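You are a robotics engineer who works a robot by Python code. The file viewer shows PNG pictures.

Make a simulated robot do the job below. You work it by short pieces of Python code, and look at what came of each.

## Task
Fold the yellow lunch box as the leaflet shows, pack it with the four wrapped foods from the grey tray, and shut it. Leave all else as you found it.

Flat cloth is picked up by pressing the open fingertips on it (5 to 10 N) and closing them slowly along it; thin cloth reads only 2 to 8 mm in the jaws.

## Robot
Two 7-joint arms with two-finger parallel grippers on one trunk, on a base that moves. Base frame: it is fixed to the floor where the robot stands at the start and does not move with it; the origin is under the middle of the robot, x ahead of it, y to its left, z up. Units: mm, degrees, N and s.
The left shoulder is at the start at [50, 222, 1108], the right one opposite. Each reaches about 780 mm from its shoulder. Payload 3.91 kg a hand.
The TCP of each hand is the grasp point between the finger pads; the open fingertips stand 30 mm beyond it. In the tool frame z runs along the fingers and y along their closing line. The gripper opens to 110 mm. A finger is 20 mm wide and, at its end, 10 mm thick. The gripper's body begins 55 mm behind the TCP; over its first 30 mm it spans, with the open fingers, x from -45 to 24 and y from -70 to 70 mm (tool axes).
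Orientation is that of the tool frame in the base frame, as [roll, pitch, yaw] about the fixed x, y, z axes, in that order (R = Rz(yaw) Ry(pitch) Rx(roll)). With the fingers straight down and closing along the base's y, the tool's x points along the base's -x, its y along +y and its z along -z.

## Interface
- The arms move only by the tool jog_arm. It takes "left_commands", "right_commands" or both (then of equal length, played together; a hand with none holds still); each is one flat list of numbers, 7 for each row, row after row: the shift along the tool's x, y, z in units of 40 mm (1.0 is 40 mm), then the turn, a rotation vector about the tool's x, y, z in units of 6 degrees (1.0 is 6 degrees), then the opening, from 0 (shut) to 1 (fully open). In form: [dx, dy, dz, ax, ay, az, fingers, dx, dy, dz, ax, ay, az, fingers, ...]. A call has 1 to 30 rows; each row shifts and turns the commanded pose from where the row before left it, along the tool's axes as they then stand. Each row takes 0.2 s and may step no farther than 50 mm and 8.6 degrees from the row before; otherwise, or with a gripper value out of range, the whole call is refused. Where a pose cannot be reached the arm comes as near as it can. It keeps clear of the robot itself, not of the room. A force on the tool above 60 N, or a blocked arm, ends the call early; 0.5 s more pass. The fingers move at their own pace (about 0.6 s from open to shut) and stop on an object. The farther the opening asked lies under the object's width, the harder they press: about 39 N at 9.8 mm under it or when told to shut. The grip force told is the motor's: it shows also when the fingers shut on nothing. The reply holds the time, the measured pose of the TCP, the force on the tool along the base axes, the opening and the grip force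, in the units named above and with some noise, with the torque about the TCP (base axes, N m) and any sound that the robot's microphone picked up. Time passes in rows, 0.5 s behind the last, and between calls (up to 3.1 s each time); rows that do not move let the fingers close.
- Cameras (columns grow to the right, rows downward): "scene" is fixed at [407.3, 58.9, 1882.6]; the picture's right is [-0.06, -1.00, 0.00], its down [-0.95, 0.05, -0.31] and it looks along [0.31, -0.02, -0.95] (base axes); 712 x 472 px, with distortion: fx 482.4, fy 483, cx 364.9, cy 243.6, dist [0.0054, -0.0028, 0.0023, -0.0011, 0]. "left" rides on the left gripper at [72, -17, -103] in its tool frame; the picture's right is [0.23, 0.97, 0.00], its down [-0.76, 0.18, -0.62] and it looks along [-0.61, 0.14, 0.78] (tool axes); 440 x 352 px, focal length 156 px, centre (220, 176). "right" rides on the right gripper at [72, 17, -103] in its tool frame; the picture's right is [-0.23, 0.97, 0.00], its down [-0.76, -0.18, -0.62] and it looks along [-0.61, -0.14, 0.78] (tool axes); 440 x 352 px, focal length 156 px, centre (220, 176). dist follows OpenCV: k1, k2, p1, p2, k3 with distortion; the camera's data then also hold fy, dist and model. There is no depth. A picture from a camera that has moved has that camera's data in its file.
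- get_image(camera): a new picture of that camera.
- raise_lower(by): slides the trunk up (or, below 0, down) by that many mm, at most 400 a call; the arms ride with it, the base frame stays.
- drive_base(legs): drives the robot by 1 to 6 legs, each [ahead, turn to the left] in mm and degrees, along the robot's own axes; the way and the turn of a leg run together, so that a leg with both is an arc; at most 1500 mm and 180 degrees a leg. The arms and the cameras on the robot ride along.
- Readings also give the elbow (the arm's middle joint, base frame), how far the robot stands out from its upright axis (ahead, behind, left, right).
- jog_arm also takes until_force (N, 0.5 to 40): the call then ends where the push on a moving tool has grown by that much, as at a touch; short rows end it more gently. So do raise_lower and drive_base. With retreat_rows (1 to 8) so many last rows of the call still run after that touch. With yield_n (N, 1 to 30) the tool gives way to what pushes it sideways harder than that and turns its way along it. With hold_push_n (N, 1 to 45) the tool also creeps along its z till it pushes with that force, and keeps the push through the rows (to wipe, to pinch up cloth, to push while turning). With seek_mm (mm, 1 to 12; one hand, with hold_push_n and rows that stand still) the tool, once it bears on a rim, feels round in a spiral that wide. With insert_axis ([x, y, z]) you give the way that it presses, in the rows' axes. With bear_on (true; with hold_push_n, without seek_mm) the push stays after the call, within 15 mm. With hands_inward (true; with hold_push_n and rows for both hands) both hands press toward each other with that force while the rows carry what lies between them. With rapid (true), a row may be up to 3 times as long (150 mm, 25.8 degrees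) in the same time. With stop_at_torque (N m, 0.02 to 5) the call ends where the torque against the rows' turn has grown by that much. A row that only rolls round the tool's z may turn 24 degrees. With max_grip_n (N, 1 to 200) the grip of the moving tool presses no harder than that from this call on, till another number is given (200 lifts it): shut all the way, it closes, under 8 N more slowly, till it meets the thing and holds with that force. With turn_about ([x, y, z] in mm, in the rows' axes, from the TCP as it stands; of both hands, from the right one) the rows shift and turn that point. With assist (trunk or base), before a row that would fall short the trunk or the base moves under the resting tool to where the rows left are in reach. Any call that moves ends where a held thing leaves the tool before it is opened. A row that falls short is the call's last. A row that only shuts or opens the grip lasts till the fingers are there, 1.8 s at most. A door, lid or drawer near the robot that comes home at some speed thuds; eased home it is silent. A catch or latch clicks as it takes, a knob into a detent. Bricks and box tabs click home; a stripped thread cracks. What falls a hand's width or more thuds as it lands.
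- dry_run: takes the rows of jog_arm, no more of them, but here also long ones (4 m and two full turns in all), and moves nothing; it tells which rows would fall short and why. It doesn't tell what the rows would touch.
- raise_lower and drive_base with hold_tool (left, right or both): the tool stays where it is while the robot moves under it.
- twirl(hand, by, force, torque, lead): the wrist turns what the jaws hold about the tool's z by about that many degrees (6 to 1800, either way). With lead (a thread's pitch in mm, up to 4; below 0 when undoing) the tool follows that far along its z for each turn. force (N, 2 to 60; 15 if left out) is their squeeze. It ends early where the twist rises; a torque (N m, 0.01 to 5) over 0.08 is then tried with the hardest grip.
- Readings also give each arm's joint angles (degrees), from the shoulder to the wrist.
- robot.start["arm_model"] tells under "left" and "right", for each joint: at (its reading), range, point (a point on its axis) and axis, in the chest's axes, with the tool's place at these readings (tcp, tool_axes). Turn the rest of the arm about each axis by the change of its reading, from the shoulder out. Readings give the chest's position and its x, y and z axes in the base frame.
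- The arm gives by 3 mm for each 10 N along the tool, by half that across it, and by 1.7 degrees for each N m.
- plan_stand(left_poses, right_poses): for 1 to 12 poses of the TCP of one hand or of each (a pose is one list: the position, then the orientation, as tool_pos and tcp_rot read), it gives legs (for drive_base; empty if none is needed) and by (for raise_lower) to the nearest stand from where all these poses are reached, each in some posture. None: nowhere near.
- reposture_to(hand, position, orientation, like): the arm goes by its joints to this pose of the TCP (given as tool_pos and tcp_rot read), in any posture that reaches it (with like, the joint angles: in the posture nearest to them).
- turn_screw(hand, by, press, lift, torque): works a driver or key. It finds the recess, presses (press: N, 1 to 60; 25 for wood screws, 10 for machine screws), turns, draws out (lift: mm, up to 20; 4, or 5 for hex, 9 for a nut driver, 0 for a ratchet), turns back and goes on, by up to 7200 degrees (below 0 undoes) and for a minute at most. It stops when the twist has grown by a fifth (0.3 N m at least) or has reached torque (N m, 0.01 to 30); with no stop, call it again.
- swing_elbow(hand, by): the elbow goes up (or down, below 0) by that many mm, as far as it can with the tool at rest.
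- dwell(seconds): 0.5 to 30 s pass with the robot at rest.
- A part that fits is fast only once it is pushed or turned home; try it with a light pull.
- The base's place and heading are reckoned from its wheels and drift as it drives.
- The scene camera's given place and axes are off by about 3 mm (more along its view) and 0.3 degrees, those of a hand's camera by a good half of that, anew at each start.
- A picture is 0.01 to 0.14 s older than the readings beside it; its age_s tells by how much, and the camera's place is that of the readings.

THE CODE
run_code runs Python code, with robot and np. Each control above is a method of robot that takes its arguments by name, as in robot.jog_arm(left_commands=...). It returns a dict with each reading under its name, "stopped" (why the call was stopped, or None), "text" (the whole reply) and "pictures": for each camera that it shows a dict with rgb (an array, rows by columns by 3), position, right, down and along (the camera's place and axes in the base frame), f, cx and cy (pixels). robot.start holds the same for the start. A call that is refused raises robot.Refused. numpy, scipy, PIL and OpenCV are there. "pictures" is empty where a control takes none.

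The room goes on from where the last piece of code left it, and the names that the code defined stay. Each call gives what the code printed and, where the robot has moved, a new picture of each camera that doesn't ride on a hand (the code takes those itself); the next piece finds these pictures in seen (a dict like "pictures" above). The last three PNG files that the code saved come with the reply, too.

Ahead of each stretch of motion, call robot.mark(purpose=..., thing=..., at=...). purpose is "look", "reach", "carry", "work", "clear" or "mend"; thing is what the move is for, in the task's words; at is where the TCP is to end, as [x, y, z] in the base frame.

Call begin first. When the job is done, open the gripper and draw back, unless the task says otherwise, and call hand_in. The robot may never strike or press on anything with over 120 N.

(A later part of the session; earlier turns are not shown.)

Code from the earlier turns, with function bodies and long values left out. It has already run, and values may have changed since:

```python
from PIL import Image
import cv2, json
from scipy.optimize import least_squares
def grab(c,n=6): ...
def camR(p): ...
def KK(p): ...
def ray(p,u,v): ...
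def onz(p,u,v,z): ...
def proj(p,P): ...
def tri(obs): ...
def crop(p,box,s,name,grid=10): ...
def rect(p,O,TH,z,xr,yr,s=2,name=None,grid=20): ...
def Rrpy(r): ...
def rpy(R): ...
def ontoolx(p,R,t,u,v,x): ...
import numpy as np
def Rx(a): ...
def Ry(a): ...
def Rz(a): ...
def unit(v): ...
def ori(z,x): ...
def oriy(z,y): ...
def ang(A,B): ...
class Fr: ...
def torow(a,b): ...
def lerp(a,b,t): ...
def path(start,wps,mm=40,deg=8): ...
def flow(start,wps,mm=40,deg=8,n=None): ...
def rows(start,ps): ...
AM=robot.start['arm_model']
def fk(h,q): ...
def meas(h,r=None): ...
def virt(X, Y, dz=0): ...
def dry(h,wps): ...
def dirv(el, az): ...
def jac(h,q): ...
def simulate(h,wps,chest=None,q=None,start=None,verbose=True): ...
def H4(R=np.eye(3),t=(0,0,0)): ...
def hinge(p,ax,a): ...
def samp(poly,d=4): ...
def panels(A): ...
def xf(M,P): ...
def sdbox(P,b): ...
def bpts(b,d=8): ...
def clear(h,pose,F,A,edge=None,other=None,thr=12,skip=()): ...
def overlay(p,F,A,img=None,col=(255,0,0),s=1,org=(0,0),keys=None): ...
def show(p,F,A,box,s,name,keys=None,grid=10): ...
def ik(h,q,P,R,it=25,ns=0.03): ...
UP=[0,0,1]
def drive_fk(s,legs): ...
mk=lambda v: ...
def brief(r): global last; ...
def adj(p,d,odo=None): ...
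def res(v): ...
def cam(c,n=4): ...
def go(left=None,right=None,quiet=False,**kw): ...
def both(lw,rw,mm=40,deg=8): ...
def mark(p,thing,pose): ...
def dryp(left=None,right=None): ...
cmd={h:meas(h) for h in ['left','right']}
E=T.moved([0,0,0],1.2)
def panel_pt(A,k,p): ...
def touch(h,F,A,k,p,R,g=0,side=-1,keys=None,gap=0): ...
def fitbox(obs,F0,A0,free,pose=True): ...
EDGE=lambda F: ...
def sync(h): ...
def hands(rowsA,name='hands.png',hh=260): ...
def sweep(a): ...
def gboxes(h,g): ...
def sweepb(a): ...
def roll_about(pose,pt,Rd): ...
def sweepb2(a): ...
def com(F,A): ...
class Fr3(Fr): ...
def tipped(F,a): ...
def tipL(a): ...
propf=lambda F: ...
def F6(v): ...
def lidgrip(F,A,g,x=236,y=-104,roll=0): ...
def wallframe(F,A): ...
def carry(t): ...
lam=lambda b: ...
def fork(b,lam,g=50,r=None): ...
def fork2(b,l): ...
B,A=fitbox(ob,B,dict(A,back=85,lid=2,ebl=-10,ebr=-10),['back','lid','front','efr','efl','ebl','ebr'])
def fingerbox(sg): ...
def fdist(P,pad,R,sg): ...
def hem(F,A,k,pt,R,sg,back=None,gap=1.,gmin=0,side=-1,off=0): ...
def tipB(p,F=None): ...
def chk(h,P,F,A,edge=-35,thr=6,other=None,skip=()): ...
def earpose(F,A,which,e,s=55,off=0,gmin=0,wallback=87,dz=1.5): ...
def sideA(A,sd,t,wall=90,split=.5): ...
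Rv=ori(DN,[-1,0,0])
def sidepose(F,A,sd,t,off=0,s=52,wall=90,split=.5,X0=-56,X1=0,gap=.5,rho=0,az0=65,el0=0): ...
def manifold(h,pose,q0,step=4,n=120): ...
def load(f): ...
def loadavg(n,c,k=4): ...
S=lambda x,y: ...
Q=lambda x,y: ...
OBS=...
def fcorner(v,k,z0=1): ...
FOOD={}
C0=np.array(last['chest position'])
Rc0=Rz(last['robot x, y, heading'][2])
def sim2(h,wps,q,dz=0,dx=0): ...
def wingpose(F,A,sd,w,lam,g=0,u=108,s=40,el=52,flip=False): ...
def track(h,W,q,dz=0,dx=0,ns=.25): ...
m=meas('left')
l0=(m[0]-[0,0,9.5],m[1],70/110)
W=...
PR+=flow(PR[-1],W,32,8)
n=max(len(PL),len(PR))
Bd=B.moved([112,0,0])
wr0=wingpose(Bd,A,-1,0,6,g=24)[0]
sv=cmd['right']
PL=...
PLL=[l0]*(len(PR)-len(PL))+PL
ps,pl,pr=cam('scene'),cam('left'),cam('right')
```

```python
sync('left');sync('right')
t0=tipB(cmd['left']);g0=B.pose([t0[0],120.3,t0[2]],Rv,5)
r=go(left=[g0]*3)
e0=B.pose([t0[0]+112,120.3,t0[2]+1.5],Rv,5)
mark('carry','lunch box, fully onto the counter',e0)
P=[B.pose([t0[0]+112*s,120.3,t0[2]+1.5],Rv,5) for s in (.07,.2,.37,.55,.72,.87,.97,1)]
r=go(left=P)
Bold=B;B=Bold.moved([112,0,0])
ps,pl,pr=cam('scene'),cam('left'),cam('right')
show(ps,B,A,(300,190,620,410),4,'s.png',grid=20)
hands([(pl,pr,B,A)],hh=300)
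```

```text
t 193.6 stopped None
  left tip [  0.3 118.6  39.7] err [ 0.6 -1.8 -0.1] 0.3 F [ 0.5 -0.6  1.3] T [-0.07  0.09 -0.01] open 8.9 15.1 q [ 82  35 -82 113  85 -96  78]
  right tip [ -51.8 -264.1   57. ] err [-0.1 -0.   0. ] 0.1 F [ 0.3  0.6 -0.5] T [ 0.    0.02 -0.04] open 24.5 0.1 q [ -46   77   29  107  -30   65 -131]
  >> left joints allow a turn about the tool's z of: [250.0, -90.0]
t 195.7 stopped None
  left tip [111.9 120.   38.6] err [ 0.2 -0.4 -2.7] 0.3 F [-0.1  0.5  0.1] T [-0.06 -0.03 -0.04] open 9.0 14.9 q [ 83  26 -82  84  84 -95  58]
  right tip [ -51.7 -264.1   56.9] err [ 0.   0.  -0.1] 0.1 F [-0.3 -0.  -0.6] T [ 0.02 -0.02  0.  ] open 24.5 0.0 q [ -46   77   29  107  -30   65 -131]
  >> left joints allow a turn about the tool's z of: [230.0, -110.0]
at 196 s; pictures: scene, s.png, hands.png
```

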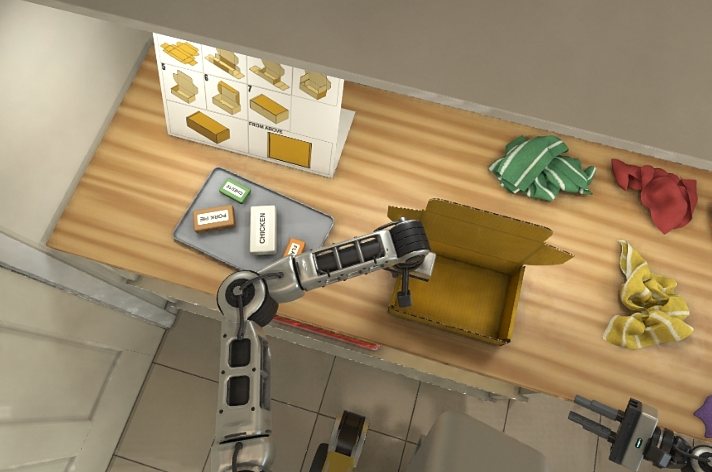

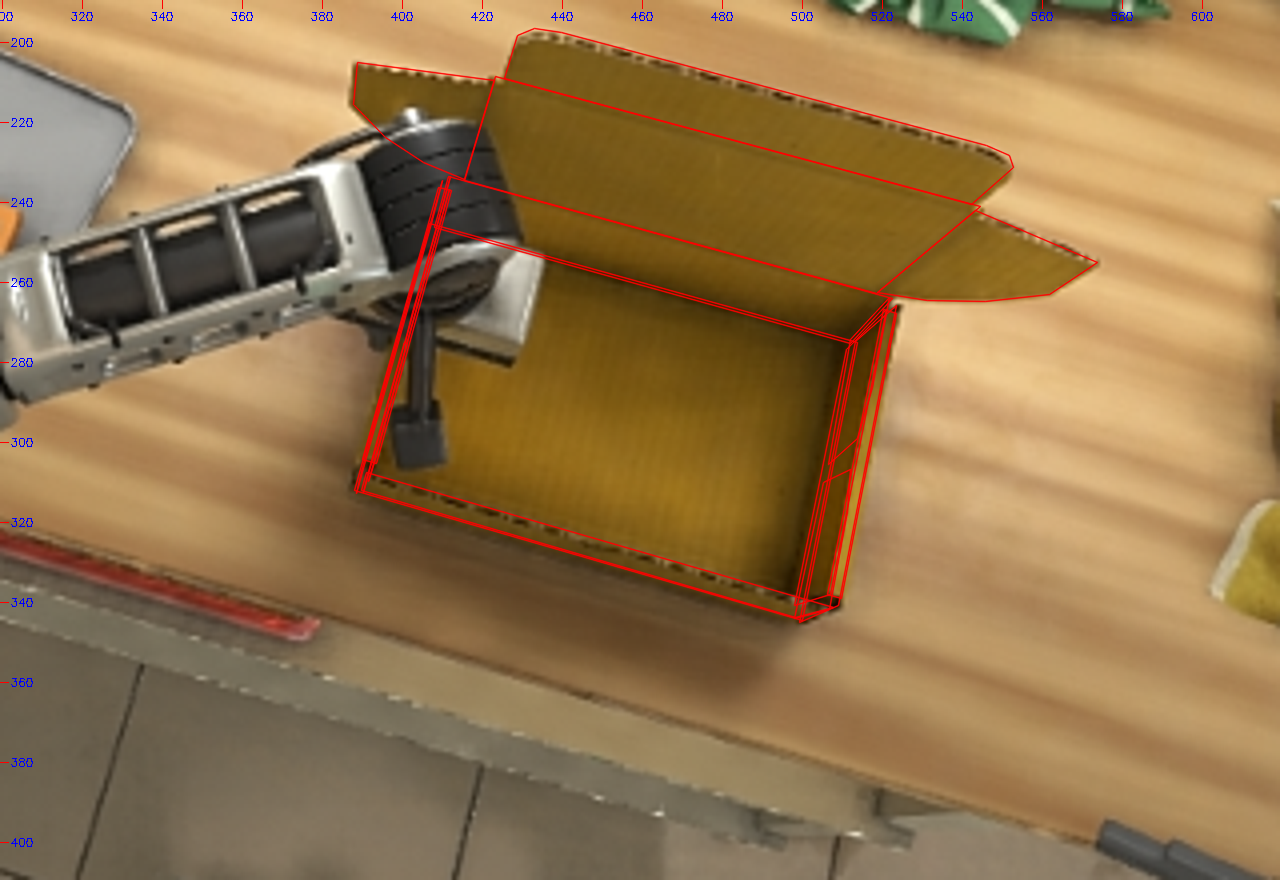

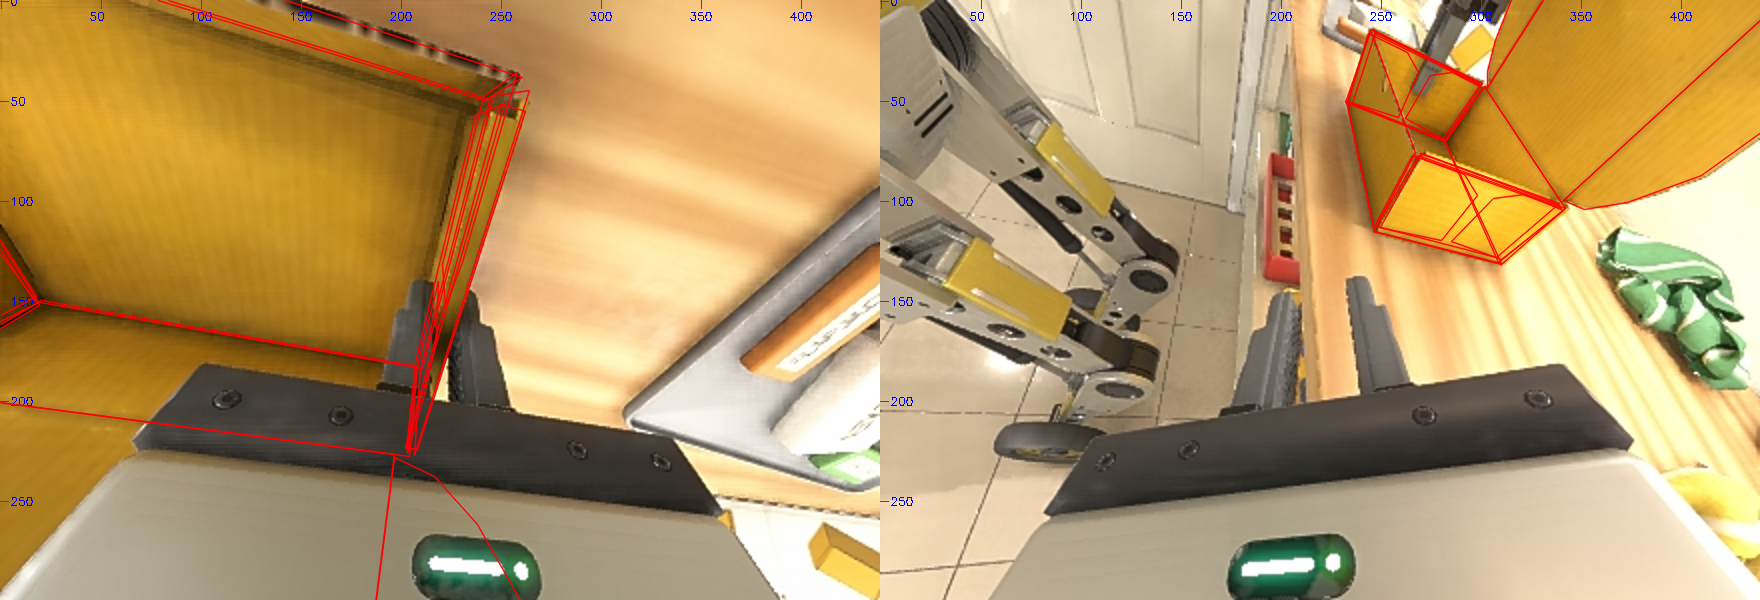

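```python
def fpose(n,z,g,along=False,tilt=0,dx=0):
    v=FOOD[n];yaw=v[2]-90 if along else v[2]
    R=Rz(yaw)@Ry(-tilt)@Rv
    return E.pose(np.array([v[0],v[1],z])+Rz(yaw)@[dx,0,0],R,g)
c=cmd['left'];t0=tipB(c)
pre=fpose('flapjack',70,58)
P=[B.pose(t0,Rv,32)]*2
P+=flow(P[-1],[B.pose([t0[0],121,84],Rv,40),B.pose([-6,160,100],Rv,50),B.pose([-18,300,95],Rv,58),pre],42,8)
chk('left',P[1:],B,A,edge=-147,thr=8)
mark('reach','flapjack',fpose('flapjack',3,58))
r=go(left=P)
ps,pl=cam('scene'),cam('left',6)
def foods(p,box,s,name):
    a=crop(p,box,s,None,10)
    for n,v in FOOD.items():
        for top in (1,0):
            uv=proj(p,np.array([fcorner(v,(sx,sy,top),v[6]) for sx,sy in((1,1),(1,-1),(-1,-1),(-1,1))]))
            cv2.polylines(a,[((uv-box[:2]+.5)*s).round().astype(np.int32)],True,(255,0,0) if top else (0,0,255),1)
    if name: Image.fromarray(a).save(name)
    return a
foods(pl,(140,40,440,260),5,'a.png');crop(pl,(140,40,440,260),5,'b.png',10);
```

```text
t 198.6 stopped None
  left tip [-22.3 361.9  69.9] err [ 2.  -1.7 -0.1] 0.4 F [ 0.5  0.2 -0.4] T [-0.02  0.    0.03] open 57.8 0.0 q [ 83  60 -76  91  86 -98  28]
  right tip [-163.7 -264.    56.9] err [-0.   0.1 -0.1] 0.1 F [-0.7  0.4  0. ] T [ 0.04 -0.01 -0.04] open 24.5 0.1 q [ -46   77   29  107  -31   65 -131]
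  >> left joints allow a turn about the tool's z of: [200.0, -140.0]
at 199 s; pictures: scene, a.png, b.png
```

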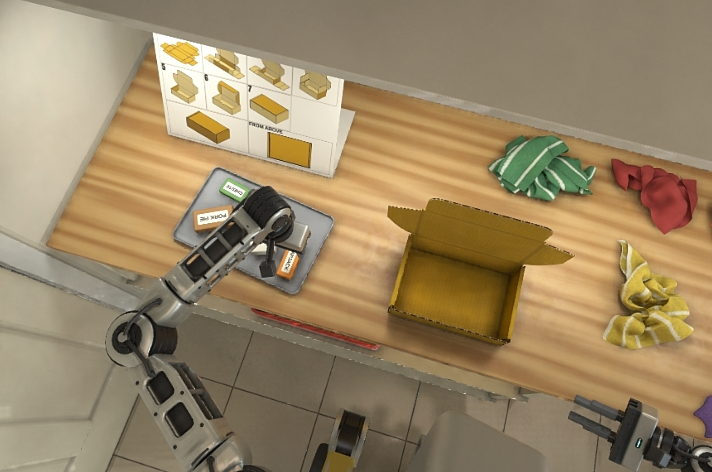

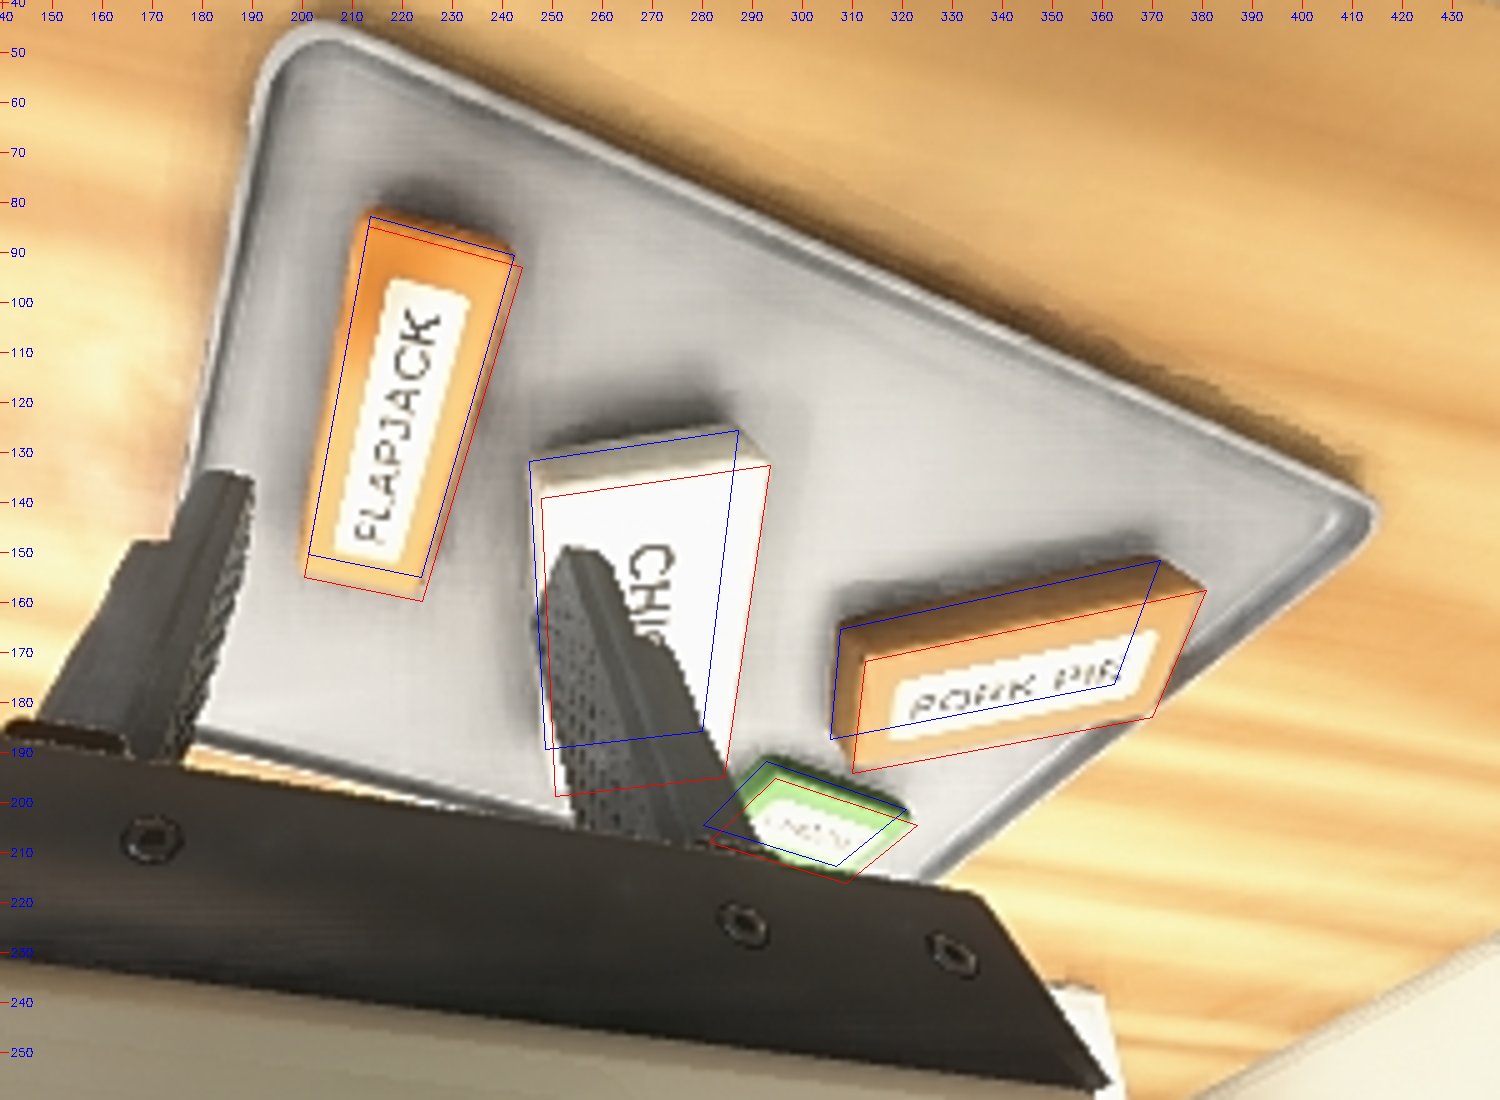

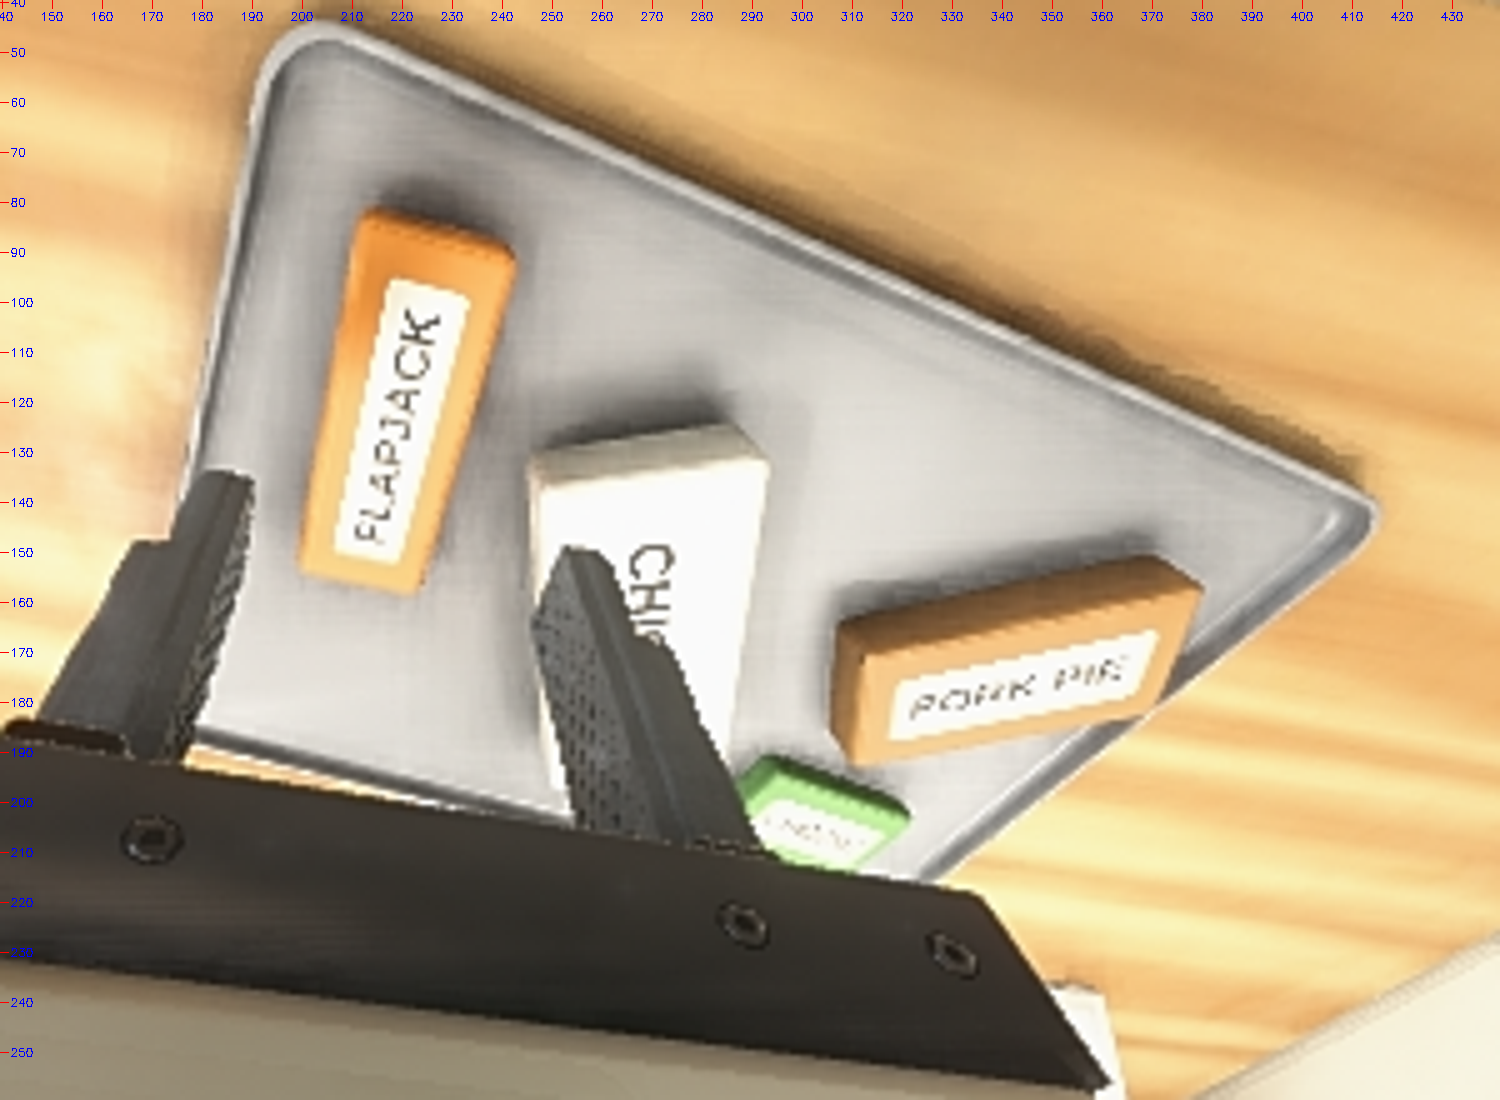

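```python
p8=pl;U=lambda x,y:(x/5+140-.5,y/5+40-.5)
NEW={'flapjack':[((-1,-1,0),(362,203)),((-1,1,0),(515,246)),((1,-1,1),(296,573)),((1,1,1),(416,598))],
'chicken':[((-1,-1,0),(527,454)),((-1,1,0),(735,420)),((-1,-1,1),(540,490)),((-1,1,1),(771,462))],
'pie':[((-1,1,0),(835,622)),((1,1,0),(1158,552)),((-1,1,1),(863,655)),((1,1,1),(1205,588)),((-1,-1,1),(850,769)),((1,-1,1),(1152,713))],
'cheese':[((-1,1,0),(766,752)),((1,1,0),(905,802)),((1,1,1),(913,820)),((-1,1,1),(775,773))]}
names=list(OBS)
def res(x):
    e=[]
    for i,n in enumerate(names):
        v=x[6*i:6*i+6]
        for p,k,uv in OBS[n][1]+[(p8,k,U(*uv)) for k,uv in NEW[n]]:
            d=x[25:27] if p['rgb'].shape[1]>500 else 0
            e+=list(proj(p,fcorner(v,k,x[24]))[0]+d-uv)
    return np.r_[e,x[25:27]*.5]
s=least_squares(res,np.r_[np.concatenate([FOOD[n][:6] for n in names]),1,0,0]);print(s.x[24:].round(1),np.abs(s.fun).max().round(1),s.fun.std().round(2))
for i,n in enumerate(names): FOOD[n]=np.r_[s.x[6*i:6*i+6],s.x[24]];print(n,FOOD[n].round(1))
foods(p8,(140,40,440,260),5,'a.png');
```

```text
[ 0.  -0.4 -0.7] 1.3 0.49
chicken [ 63.6 441.8  19.3 108.8  55.   22.9   0. ]
flapjack [ 17.8 360.6  -2.8  88.8  34.9  13.    0. ]
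pie [ 57.4 559.5 116.2  89.8  48.1  19.2   0. ]
cheese [138.6 541.8  77.7  65.5  37.9  10.3   0. ]
at 199 s; pictures: a.png
```

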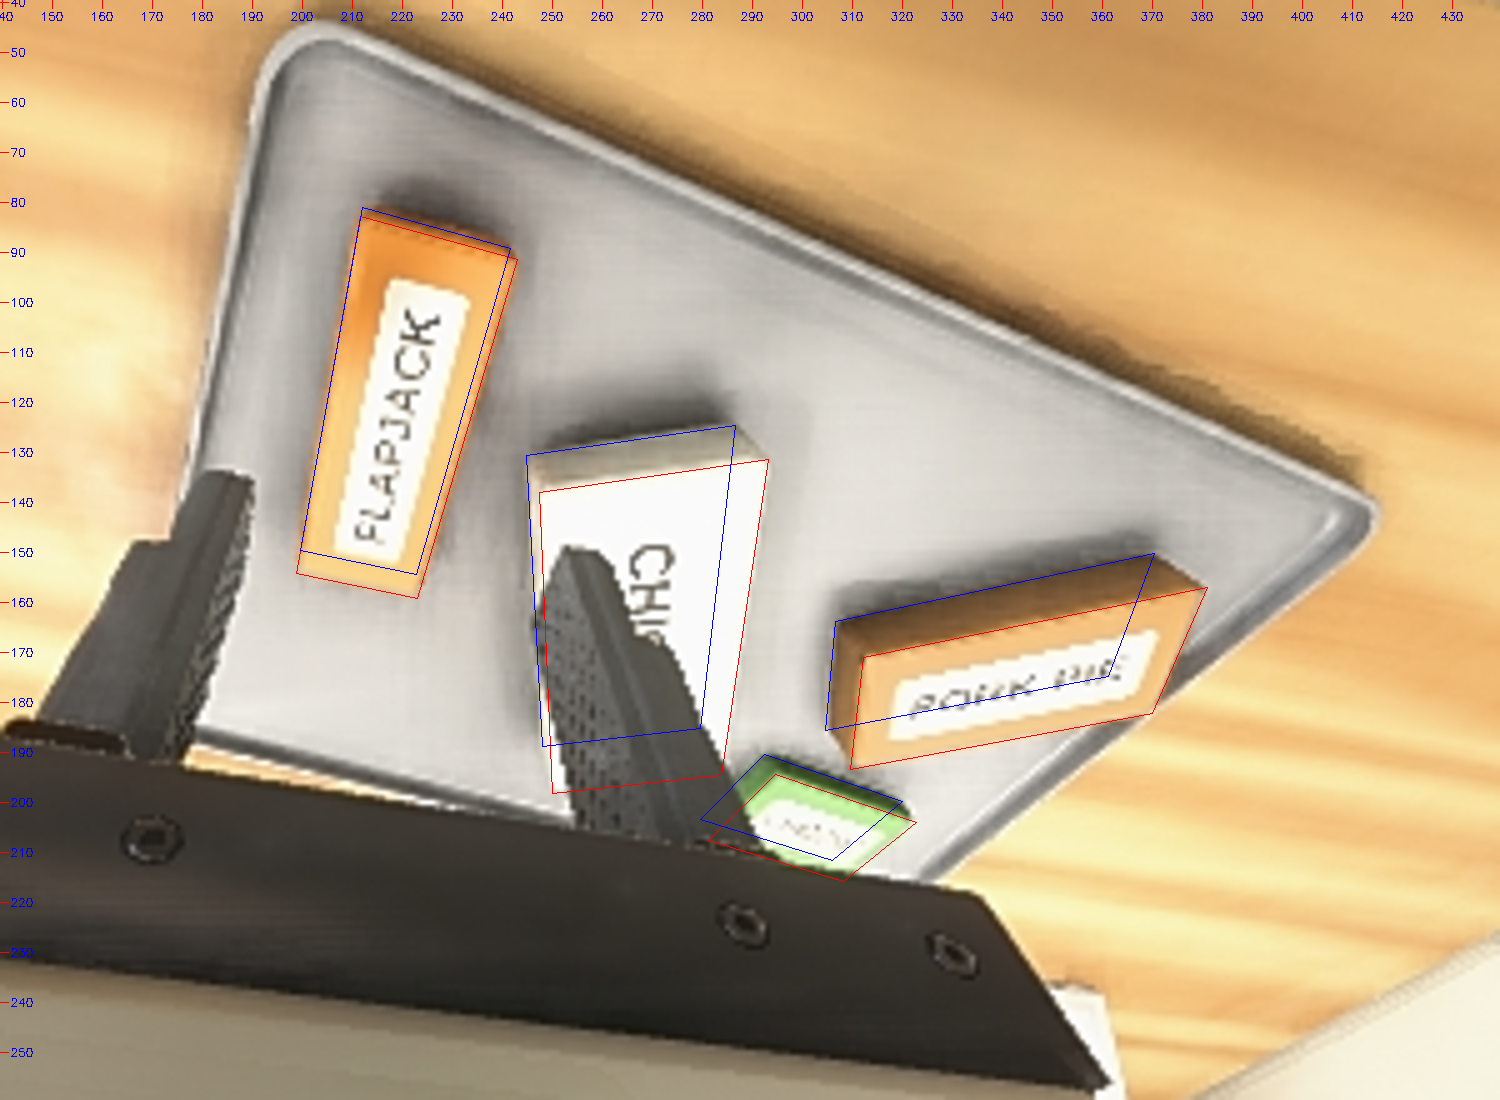

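```python
sync('left')
g=fpose('flapjack',3.5,46,dx=-7)
P=flow(cmd['left'],[fpose('flapjack',35,46,dx=-7)],20,8)+[fpose('flapjack',z,46,dx=-7) for z in (20,10,3.5)]
r=go(left=P)
pl=cam('left',3);foods(pl,(120,40,380,220),5,'a.png');
```

```text
t 199.9 stopped None
  left tip [-34.3 361.3   4. ] err [-1.2 -0.5  0.5] 0.4 F [ 0.1 -0.3  0. ] T [-0.03  0.01  0.01] open 45.8 0.0 q [ 78  62 -81  94  84 -88  29]
  right tip [-163.7 -264.1   56.9] err [ 0.   0.  -0.1] 0.1 F [-0.5  0.2 -0.7] T [0.01 0.   0.05] open 24.5 0.1 q [ -47   77   29  107  -30   65 -131]
  >> left joints allow a turn about the tool's z of: [200.0, -140.0]
at 200 s; pictures: scene, a.png
```

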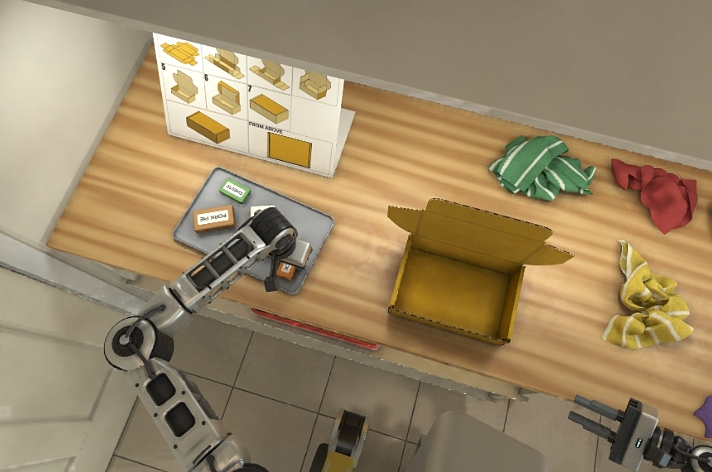

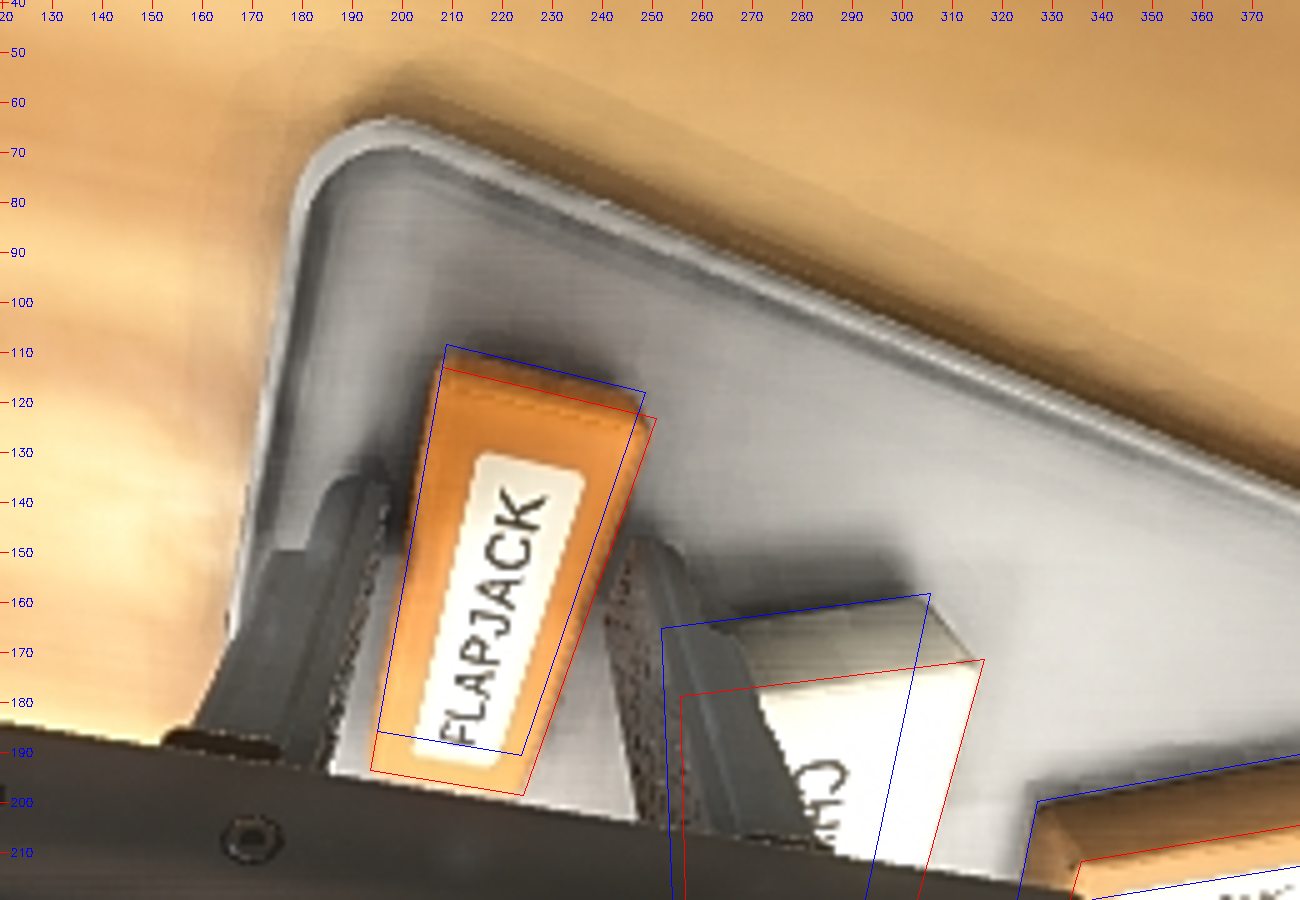

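```python
c=cmd['left'];r=go(left=[(c[0],c[1],0)],max_grip_n=12)
show(ps,B,A,(360,180,600,370),5,'s.png',grid=20)
Ry90=Rz(90)@Rv
def yawR(a,tilt=0): return Rz(a)@Ry(-tilt)@Rv
t0=tipB(cmd['left'])
W=[B.pose(t0+[0,0,30],yawR(-2),0),B.pose([-34,320,88],yawR(14),0),B.pose([-37,200,104],yawR(50),0),B.pose([-37,70,102],yawR(80),0),B.pose([-37,33,76],yawR(89),0),B.pose([-37,31,40],yawR(90),0)]
P=flow(cmd['left'],W,40,8.3)+[B.pose([-37,31,z],Ry90,0) for z in (22,10,4.2)]
chk('left',[(p[0],p[1],42/110) for p in P],B,A,edge=-147,thr=10)
print(len(P),dryp(left=P))
```

```text
t 201.2 stopped None
  left tip [-34.2 361.2   4.1] err [-1.2 -0.6  0.6] 0.3 F [ 0.  -0.3  0.5] T [ 0.01 -0.01 -0.01] open 35.5 11.0 q [ 78  62 -81  94  84 -88  29]
  right tip [-163.7 -264.1   56.9] err [ 0.   0.  -0.1] 0.1 F [-0.5 -0.2 -0.4] T [-0.03  0.02  0.  ] open 24.5 0.0 q [ -47   77   29  107  -30   65 -131]
  >> left joints allow a turn about the tool's z of: [200.0, -140.0]
12 [-37.  31.  40.] 42 [(9.6, 'fa2', 'front')]
13 [-37.  31.  22.] 42 [(8.8, 'fa2', 'front')]
14 [-37.  31.  10.] 42 [(8.1, 'fa2', 'front')]
15 [-37.   31.    4.2] 42 [(4.7, 'fa', 'base'), (4.7, 'fb', 'base'), (6.7, 'fa', 'table'), (6.7, 'fb', 'table')]
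16 every row is in reach
at 201 s; pictures: scene, s.png
```

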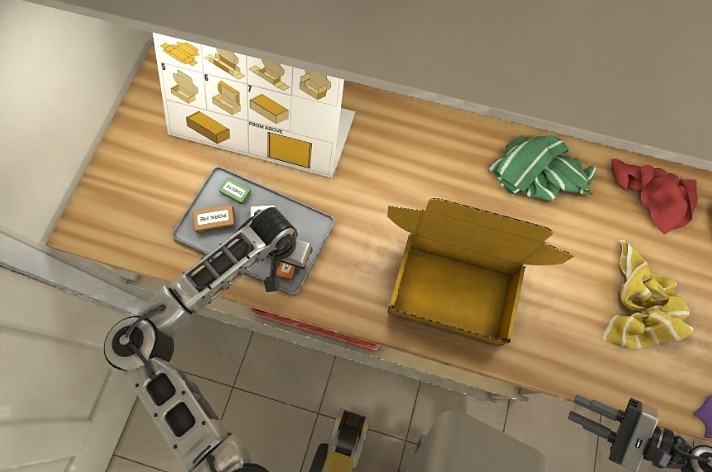

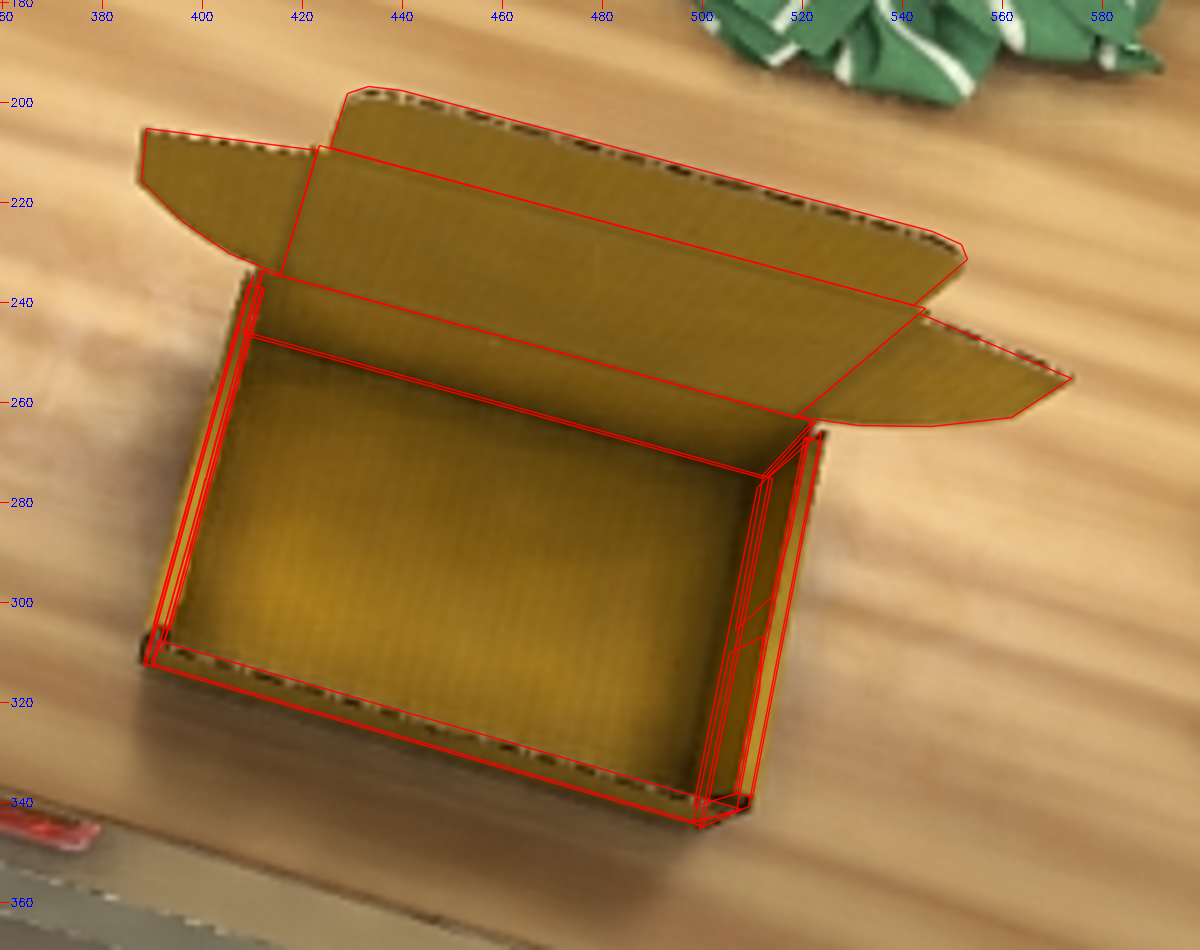

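```python
W=[B.pose(t0+[0,0,30],yawR(-2),0),B.pose([-34,320,88],yawR(14),0),B.pose([-37,200,104],yawR(50),0),B.pose([-39,70,102],yawR(80),0),B.pose([-39,33,76],yawR(89),0),B.pose([-39,31,40],yawR(90),0)]
P=flow(cmd['left'],W,40,8.3)+[B.pose([-39,31,z],Ry90,0) for z in (22,10,4.2)]
mark('carry','flapjack',P[-1])
r=go(left=P)
pl=cam('left',3);show(pl,B,A,(60,0,440,240),4,'a.png',grid=20);
```

```text
t 204.7 stopped None
  left tip [-41.5  32.2   4.6] err [-2.4  1.4  0.4] 0.5 F [-0.1  0.3 -0.4] T [0. 0. 0.] open 35.5 10.5 q [ 82  16 -86  86  82 -91 161]
  right tip [-163.6 -264.2   56.8] err [ 0.  -0.1 -0.2] 0.0 F [ 0.8  0.2 -0.6] T [0.03 0.04 0.  ] open 24.5 0.1 q [ -47   77   30  107  -30   65 -131]
  >> left joints allow a turn about the tool's z of: [330.0, -10.0]
at 205 s; pictures: scene, a.png
```

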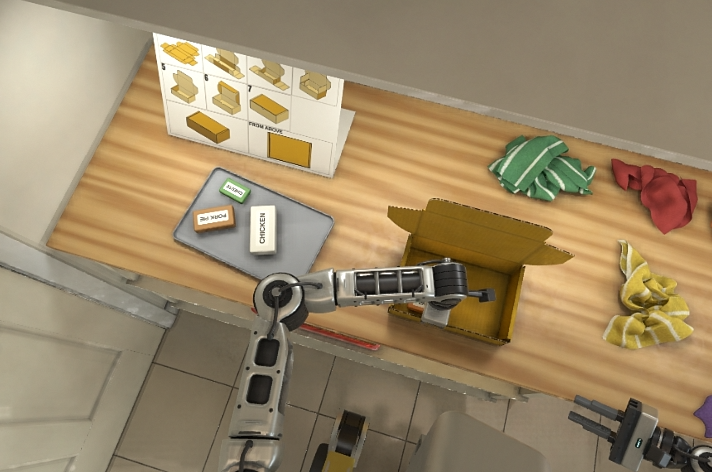

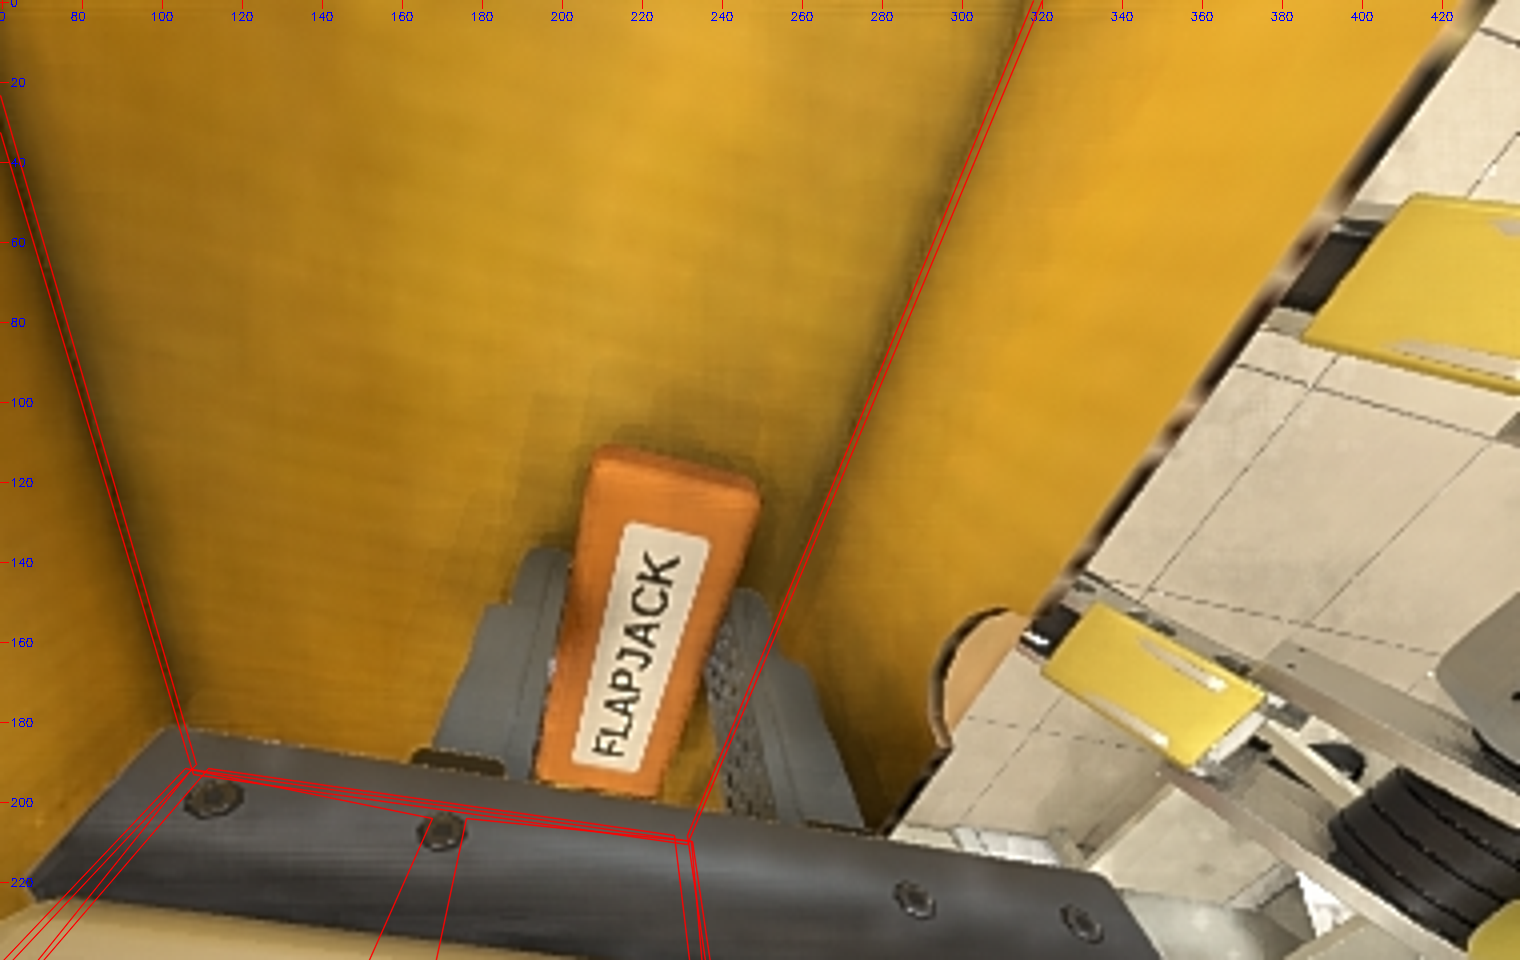

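```python
PLACED={'flapjack':(-41.5,39,90)}
c=cmd['left']
mark('clear','flapjack',B.pose([-38,33,90],Ry90,41))
r=go(left=[(c[0],c[1],41/110)],quiet=True)
gp=fpose('chicken',4,68)
W=[B.pose([-38.5,31,45],Ry90,41),B.pose([-36,40,92],yawR(86),42),B.pose([-25,170,104],yawR(62),56),B.pose([5,380,92],yawR(28),68),fpose('chicken',50,68)]
P=flow(cmd['left'],W,44,8.3)+[fpose('chicken',z,68) for z in (30,14,4)]
chk('left',P,B,A,edge=-147,thr=5)
mark('reach','chicken',gp)
print(len(P),dryp(left=P))
r=go(left=P)
pl=cam('left',3);foods(pl,(120,40,420,240),5,'a.png');
```

```text
15 every row is in reach
t 208.8 stopped None
  left tip [ 18.2 445.3   3.4] err [-1.5  2.5 -0.6] 0.3 F [0.  0.8 0.1] T [0.02 0.04 0.01] open 67.6 0.1 q [ 79  58 -80  68  85 -88  30]
  right tip [-163.8 -264.    56.9] err [-0.1  0.1 -0.1] 0.1 F [-0.2 -0.5  0.2] T [ 0.01  0.05 -0.01] open 24.5 0.0 q [ -47   77   30  107  -30   65 -131]
  >> left joints allow a turn about the tool's z of: [200.0, -140.0]
at 209 s; pictures: scene, a.png
```

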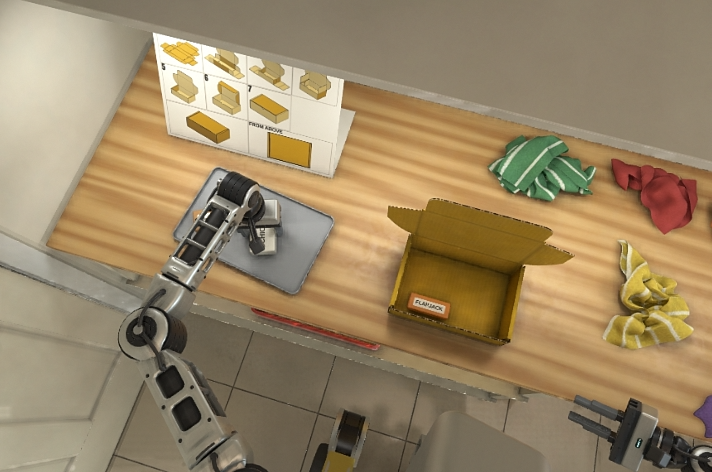

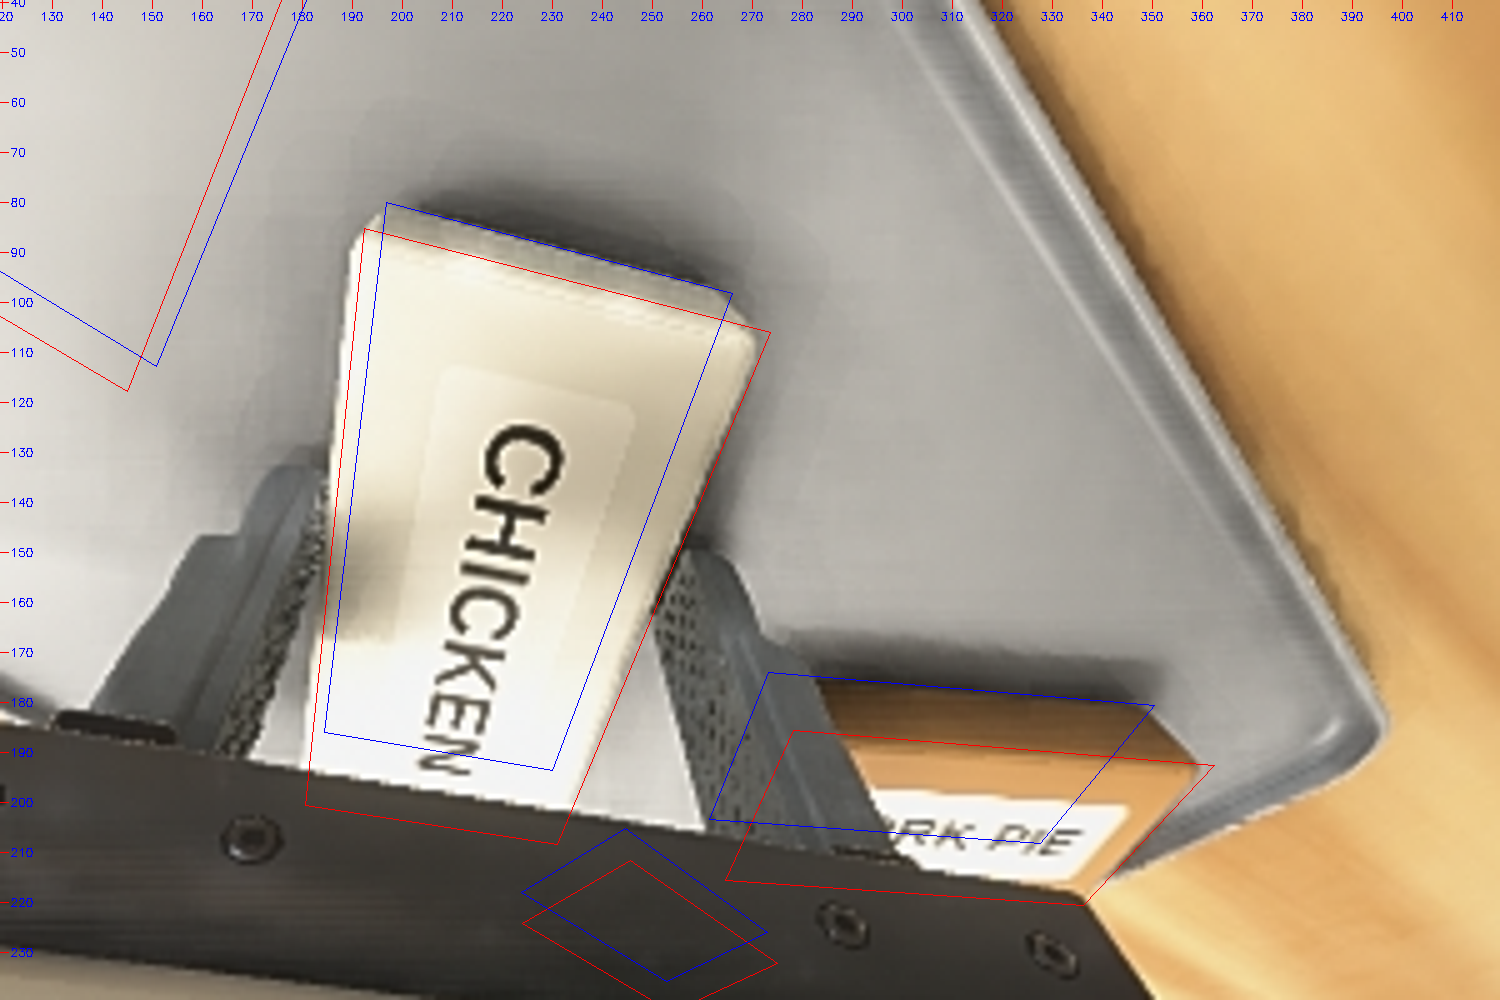

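```python
c=cmd['left'];c=(c[0]+B.R@[0.8,-2.4,0],c[1],0);r=go(left=[c],max_grip_n=15)
t0=tipB(cmd['left'])
W=[B.pose(t0+[0,0,35],yawR(19),0),B.pose([10,380,92],yawR(14),0),B.pose([4,200,106],yawR(6),0),B.pose([6,-10,104],yawR(0),0),B.pose([8,-58,80],yawR(0),0),B.pose([8,-64,44],yawR(0),0)]
P=flow(cmd['left'],W,44,8.3)+[B.pose([8,-64,z],Rv,0) for z in (24,11,4)]
chk('left',[(p[0],p[1],62/110) for p in P],B,A,edge=-147,thr=10,other=cmd['right'])
d=dryp(left=P);print(len(P),d)
if 50<r['left_opening']<60 and 'every row' in d:
    mark('carry','chicken',P[-1]);r=go(left=P)
    pl=cam('left',3);show(pl,B,A,(40,0,440,240),4,'a.png',grid=20);
```

```text
t 209.8 stopped None
  left tip [ 18.2 441.7   3.3] err [-2.3  1.3 -0.7] 0.2 F [ 0.6  0.  -0.7] T [ 0.    0.02 -0.03] open 55.9 15.5 q [ 79  57 -80  68  85 -88  31]
  right tip [-163.7 -264.1   56.9] err [ 0.   0.  -0.1] 0.1 F [-0.1  0.2 -0.3] T [ 0.01 -0.02 -0.01] open 24.5 0.1 q [ -47   77   30  107  -30   65 -131]
  >> left joints allow a turn about the tool's z of: [200.0, -140.0]
13 [  8. -64.  44.] 62 [(6.0, 'fb2', 'ir'), (6.0, 'fb2', 'rr')]
14 [  8. -64.  24.] 62 [(6.0, 'fb2', 'ir'), (6.0, 'fb2', 'rr'), (9.5, 'fb2', 'ebr')]
15 [  8. -64.  11.] 62 [(6.0, 'fb2', 'ir'), (6.0, 'fb2', 'rr'), (9.5, 'fb2', 'ebr')]
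16 [  8. -64.   4.] 62 [(4.5, 'fa', 'base'), (4.5, 'fb', 'base'), (6.0, 'fb2', 'ir'), (6.0, 'fb2', 'rr')]
17 every row is in reach
t 213.5 stopped None
  left tip [  6.7 -65.4   3.6] err [-1.2 -1.2 -0.4] 0.4 F [-0.9  0.3 -1.7] T [-0.02  0.02  0.01] open 55.8 15.5 q [ 82  -8 -85  51  80 -90  60]
  right tip [-163.7 -264.1   56.8] err [ 0.   0.  -0.2] 0.1 F [-0.   0.3  0.8] T [-0.01  0.03  0.02] open 24.5 0.0 q [ -47   77   29  107  -30   65 -132]
  >> left joints allow a turn about the tool's z of: [230.0, -110.0]
at 214 s; pictures: scene, a.png
```

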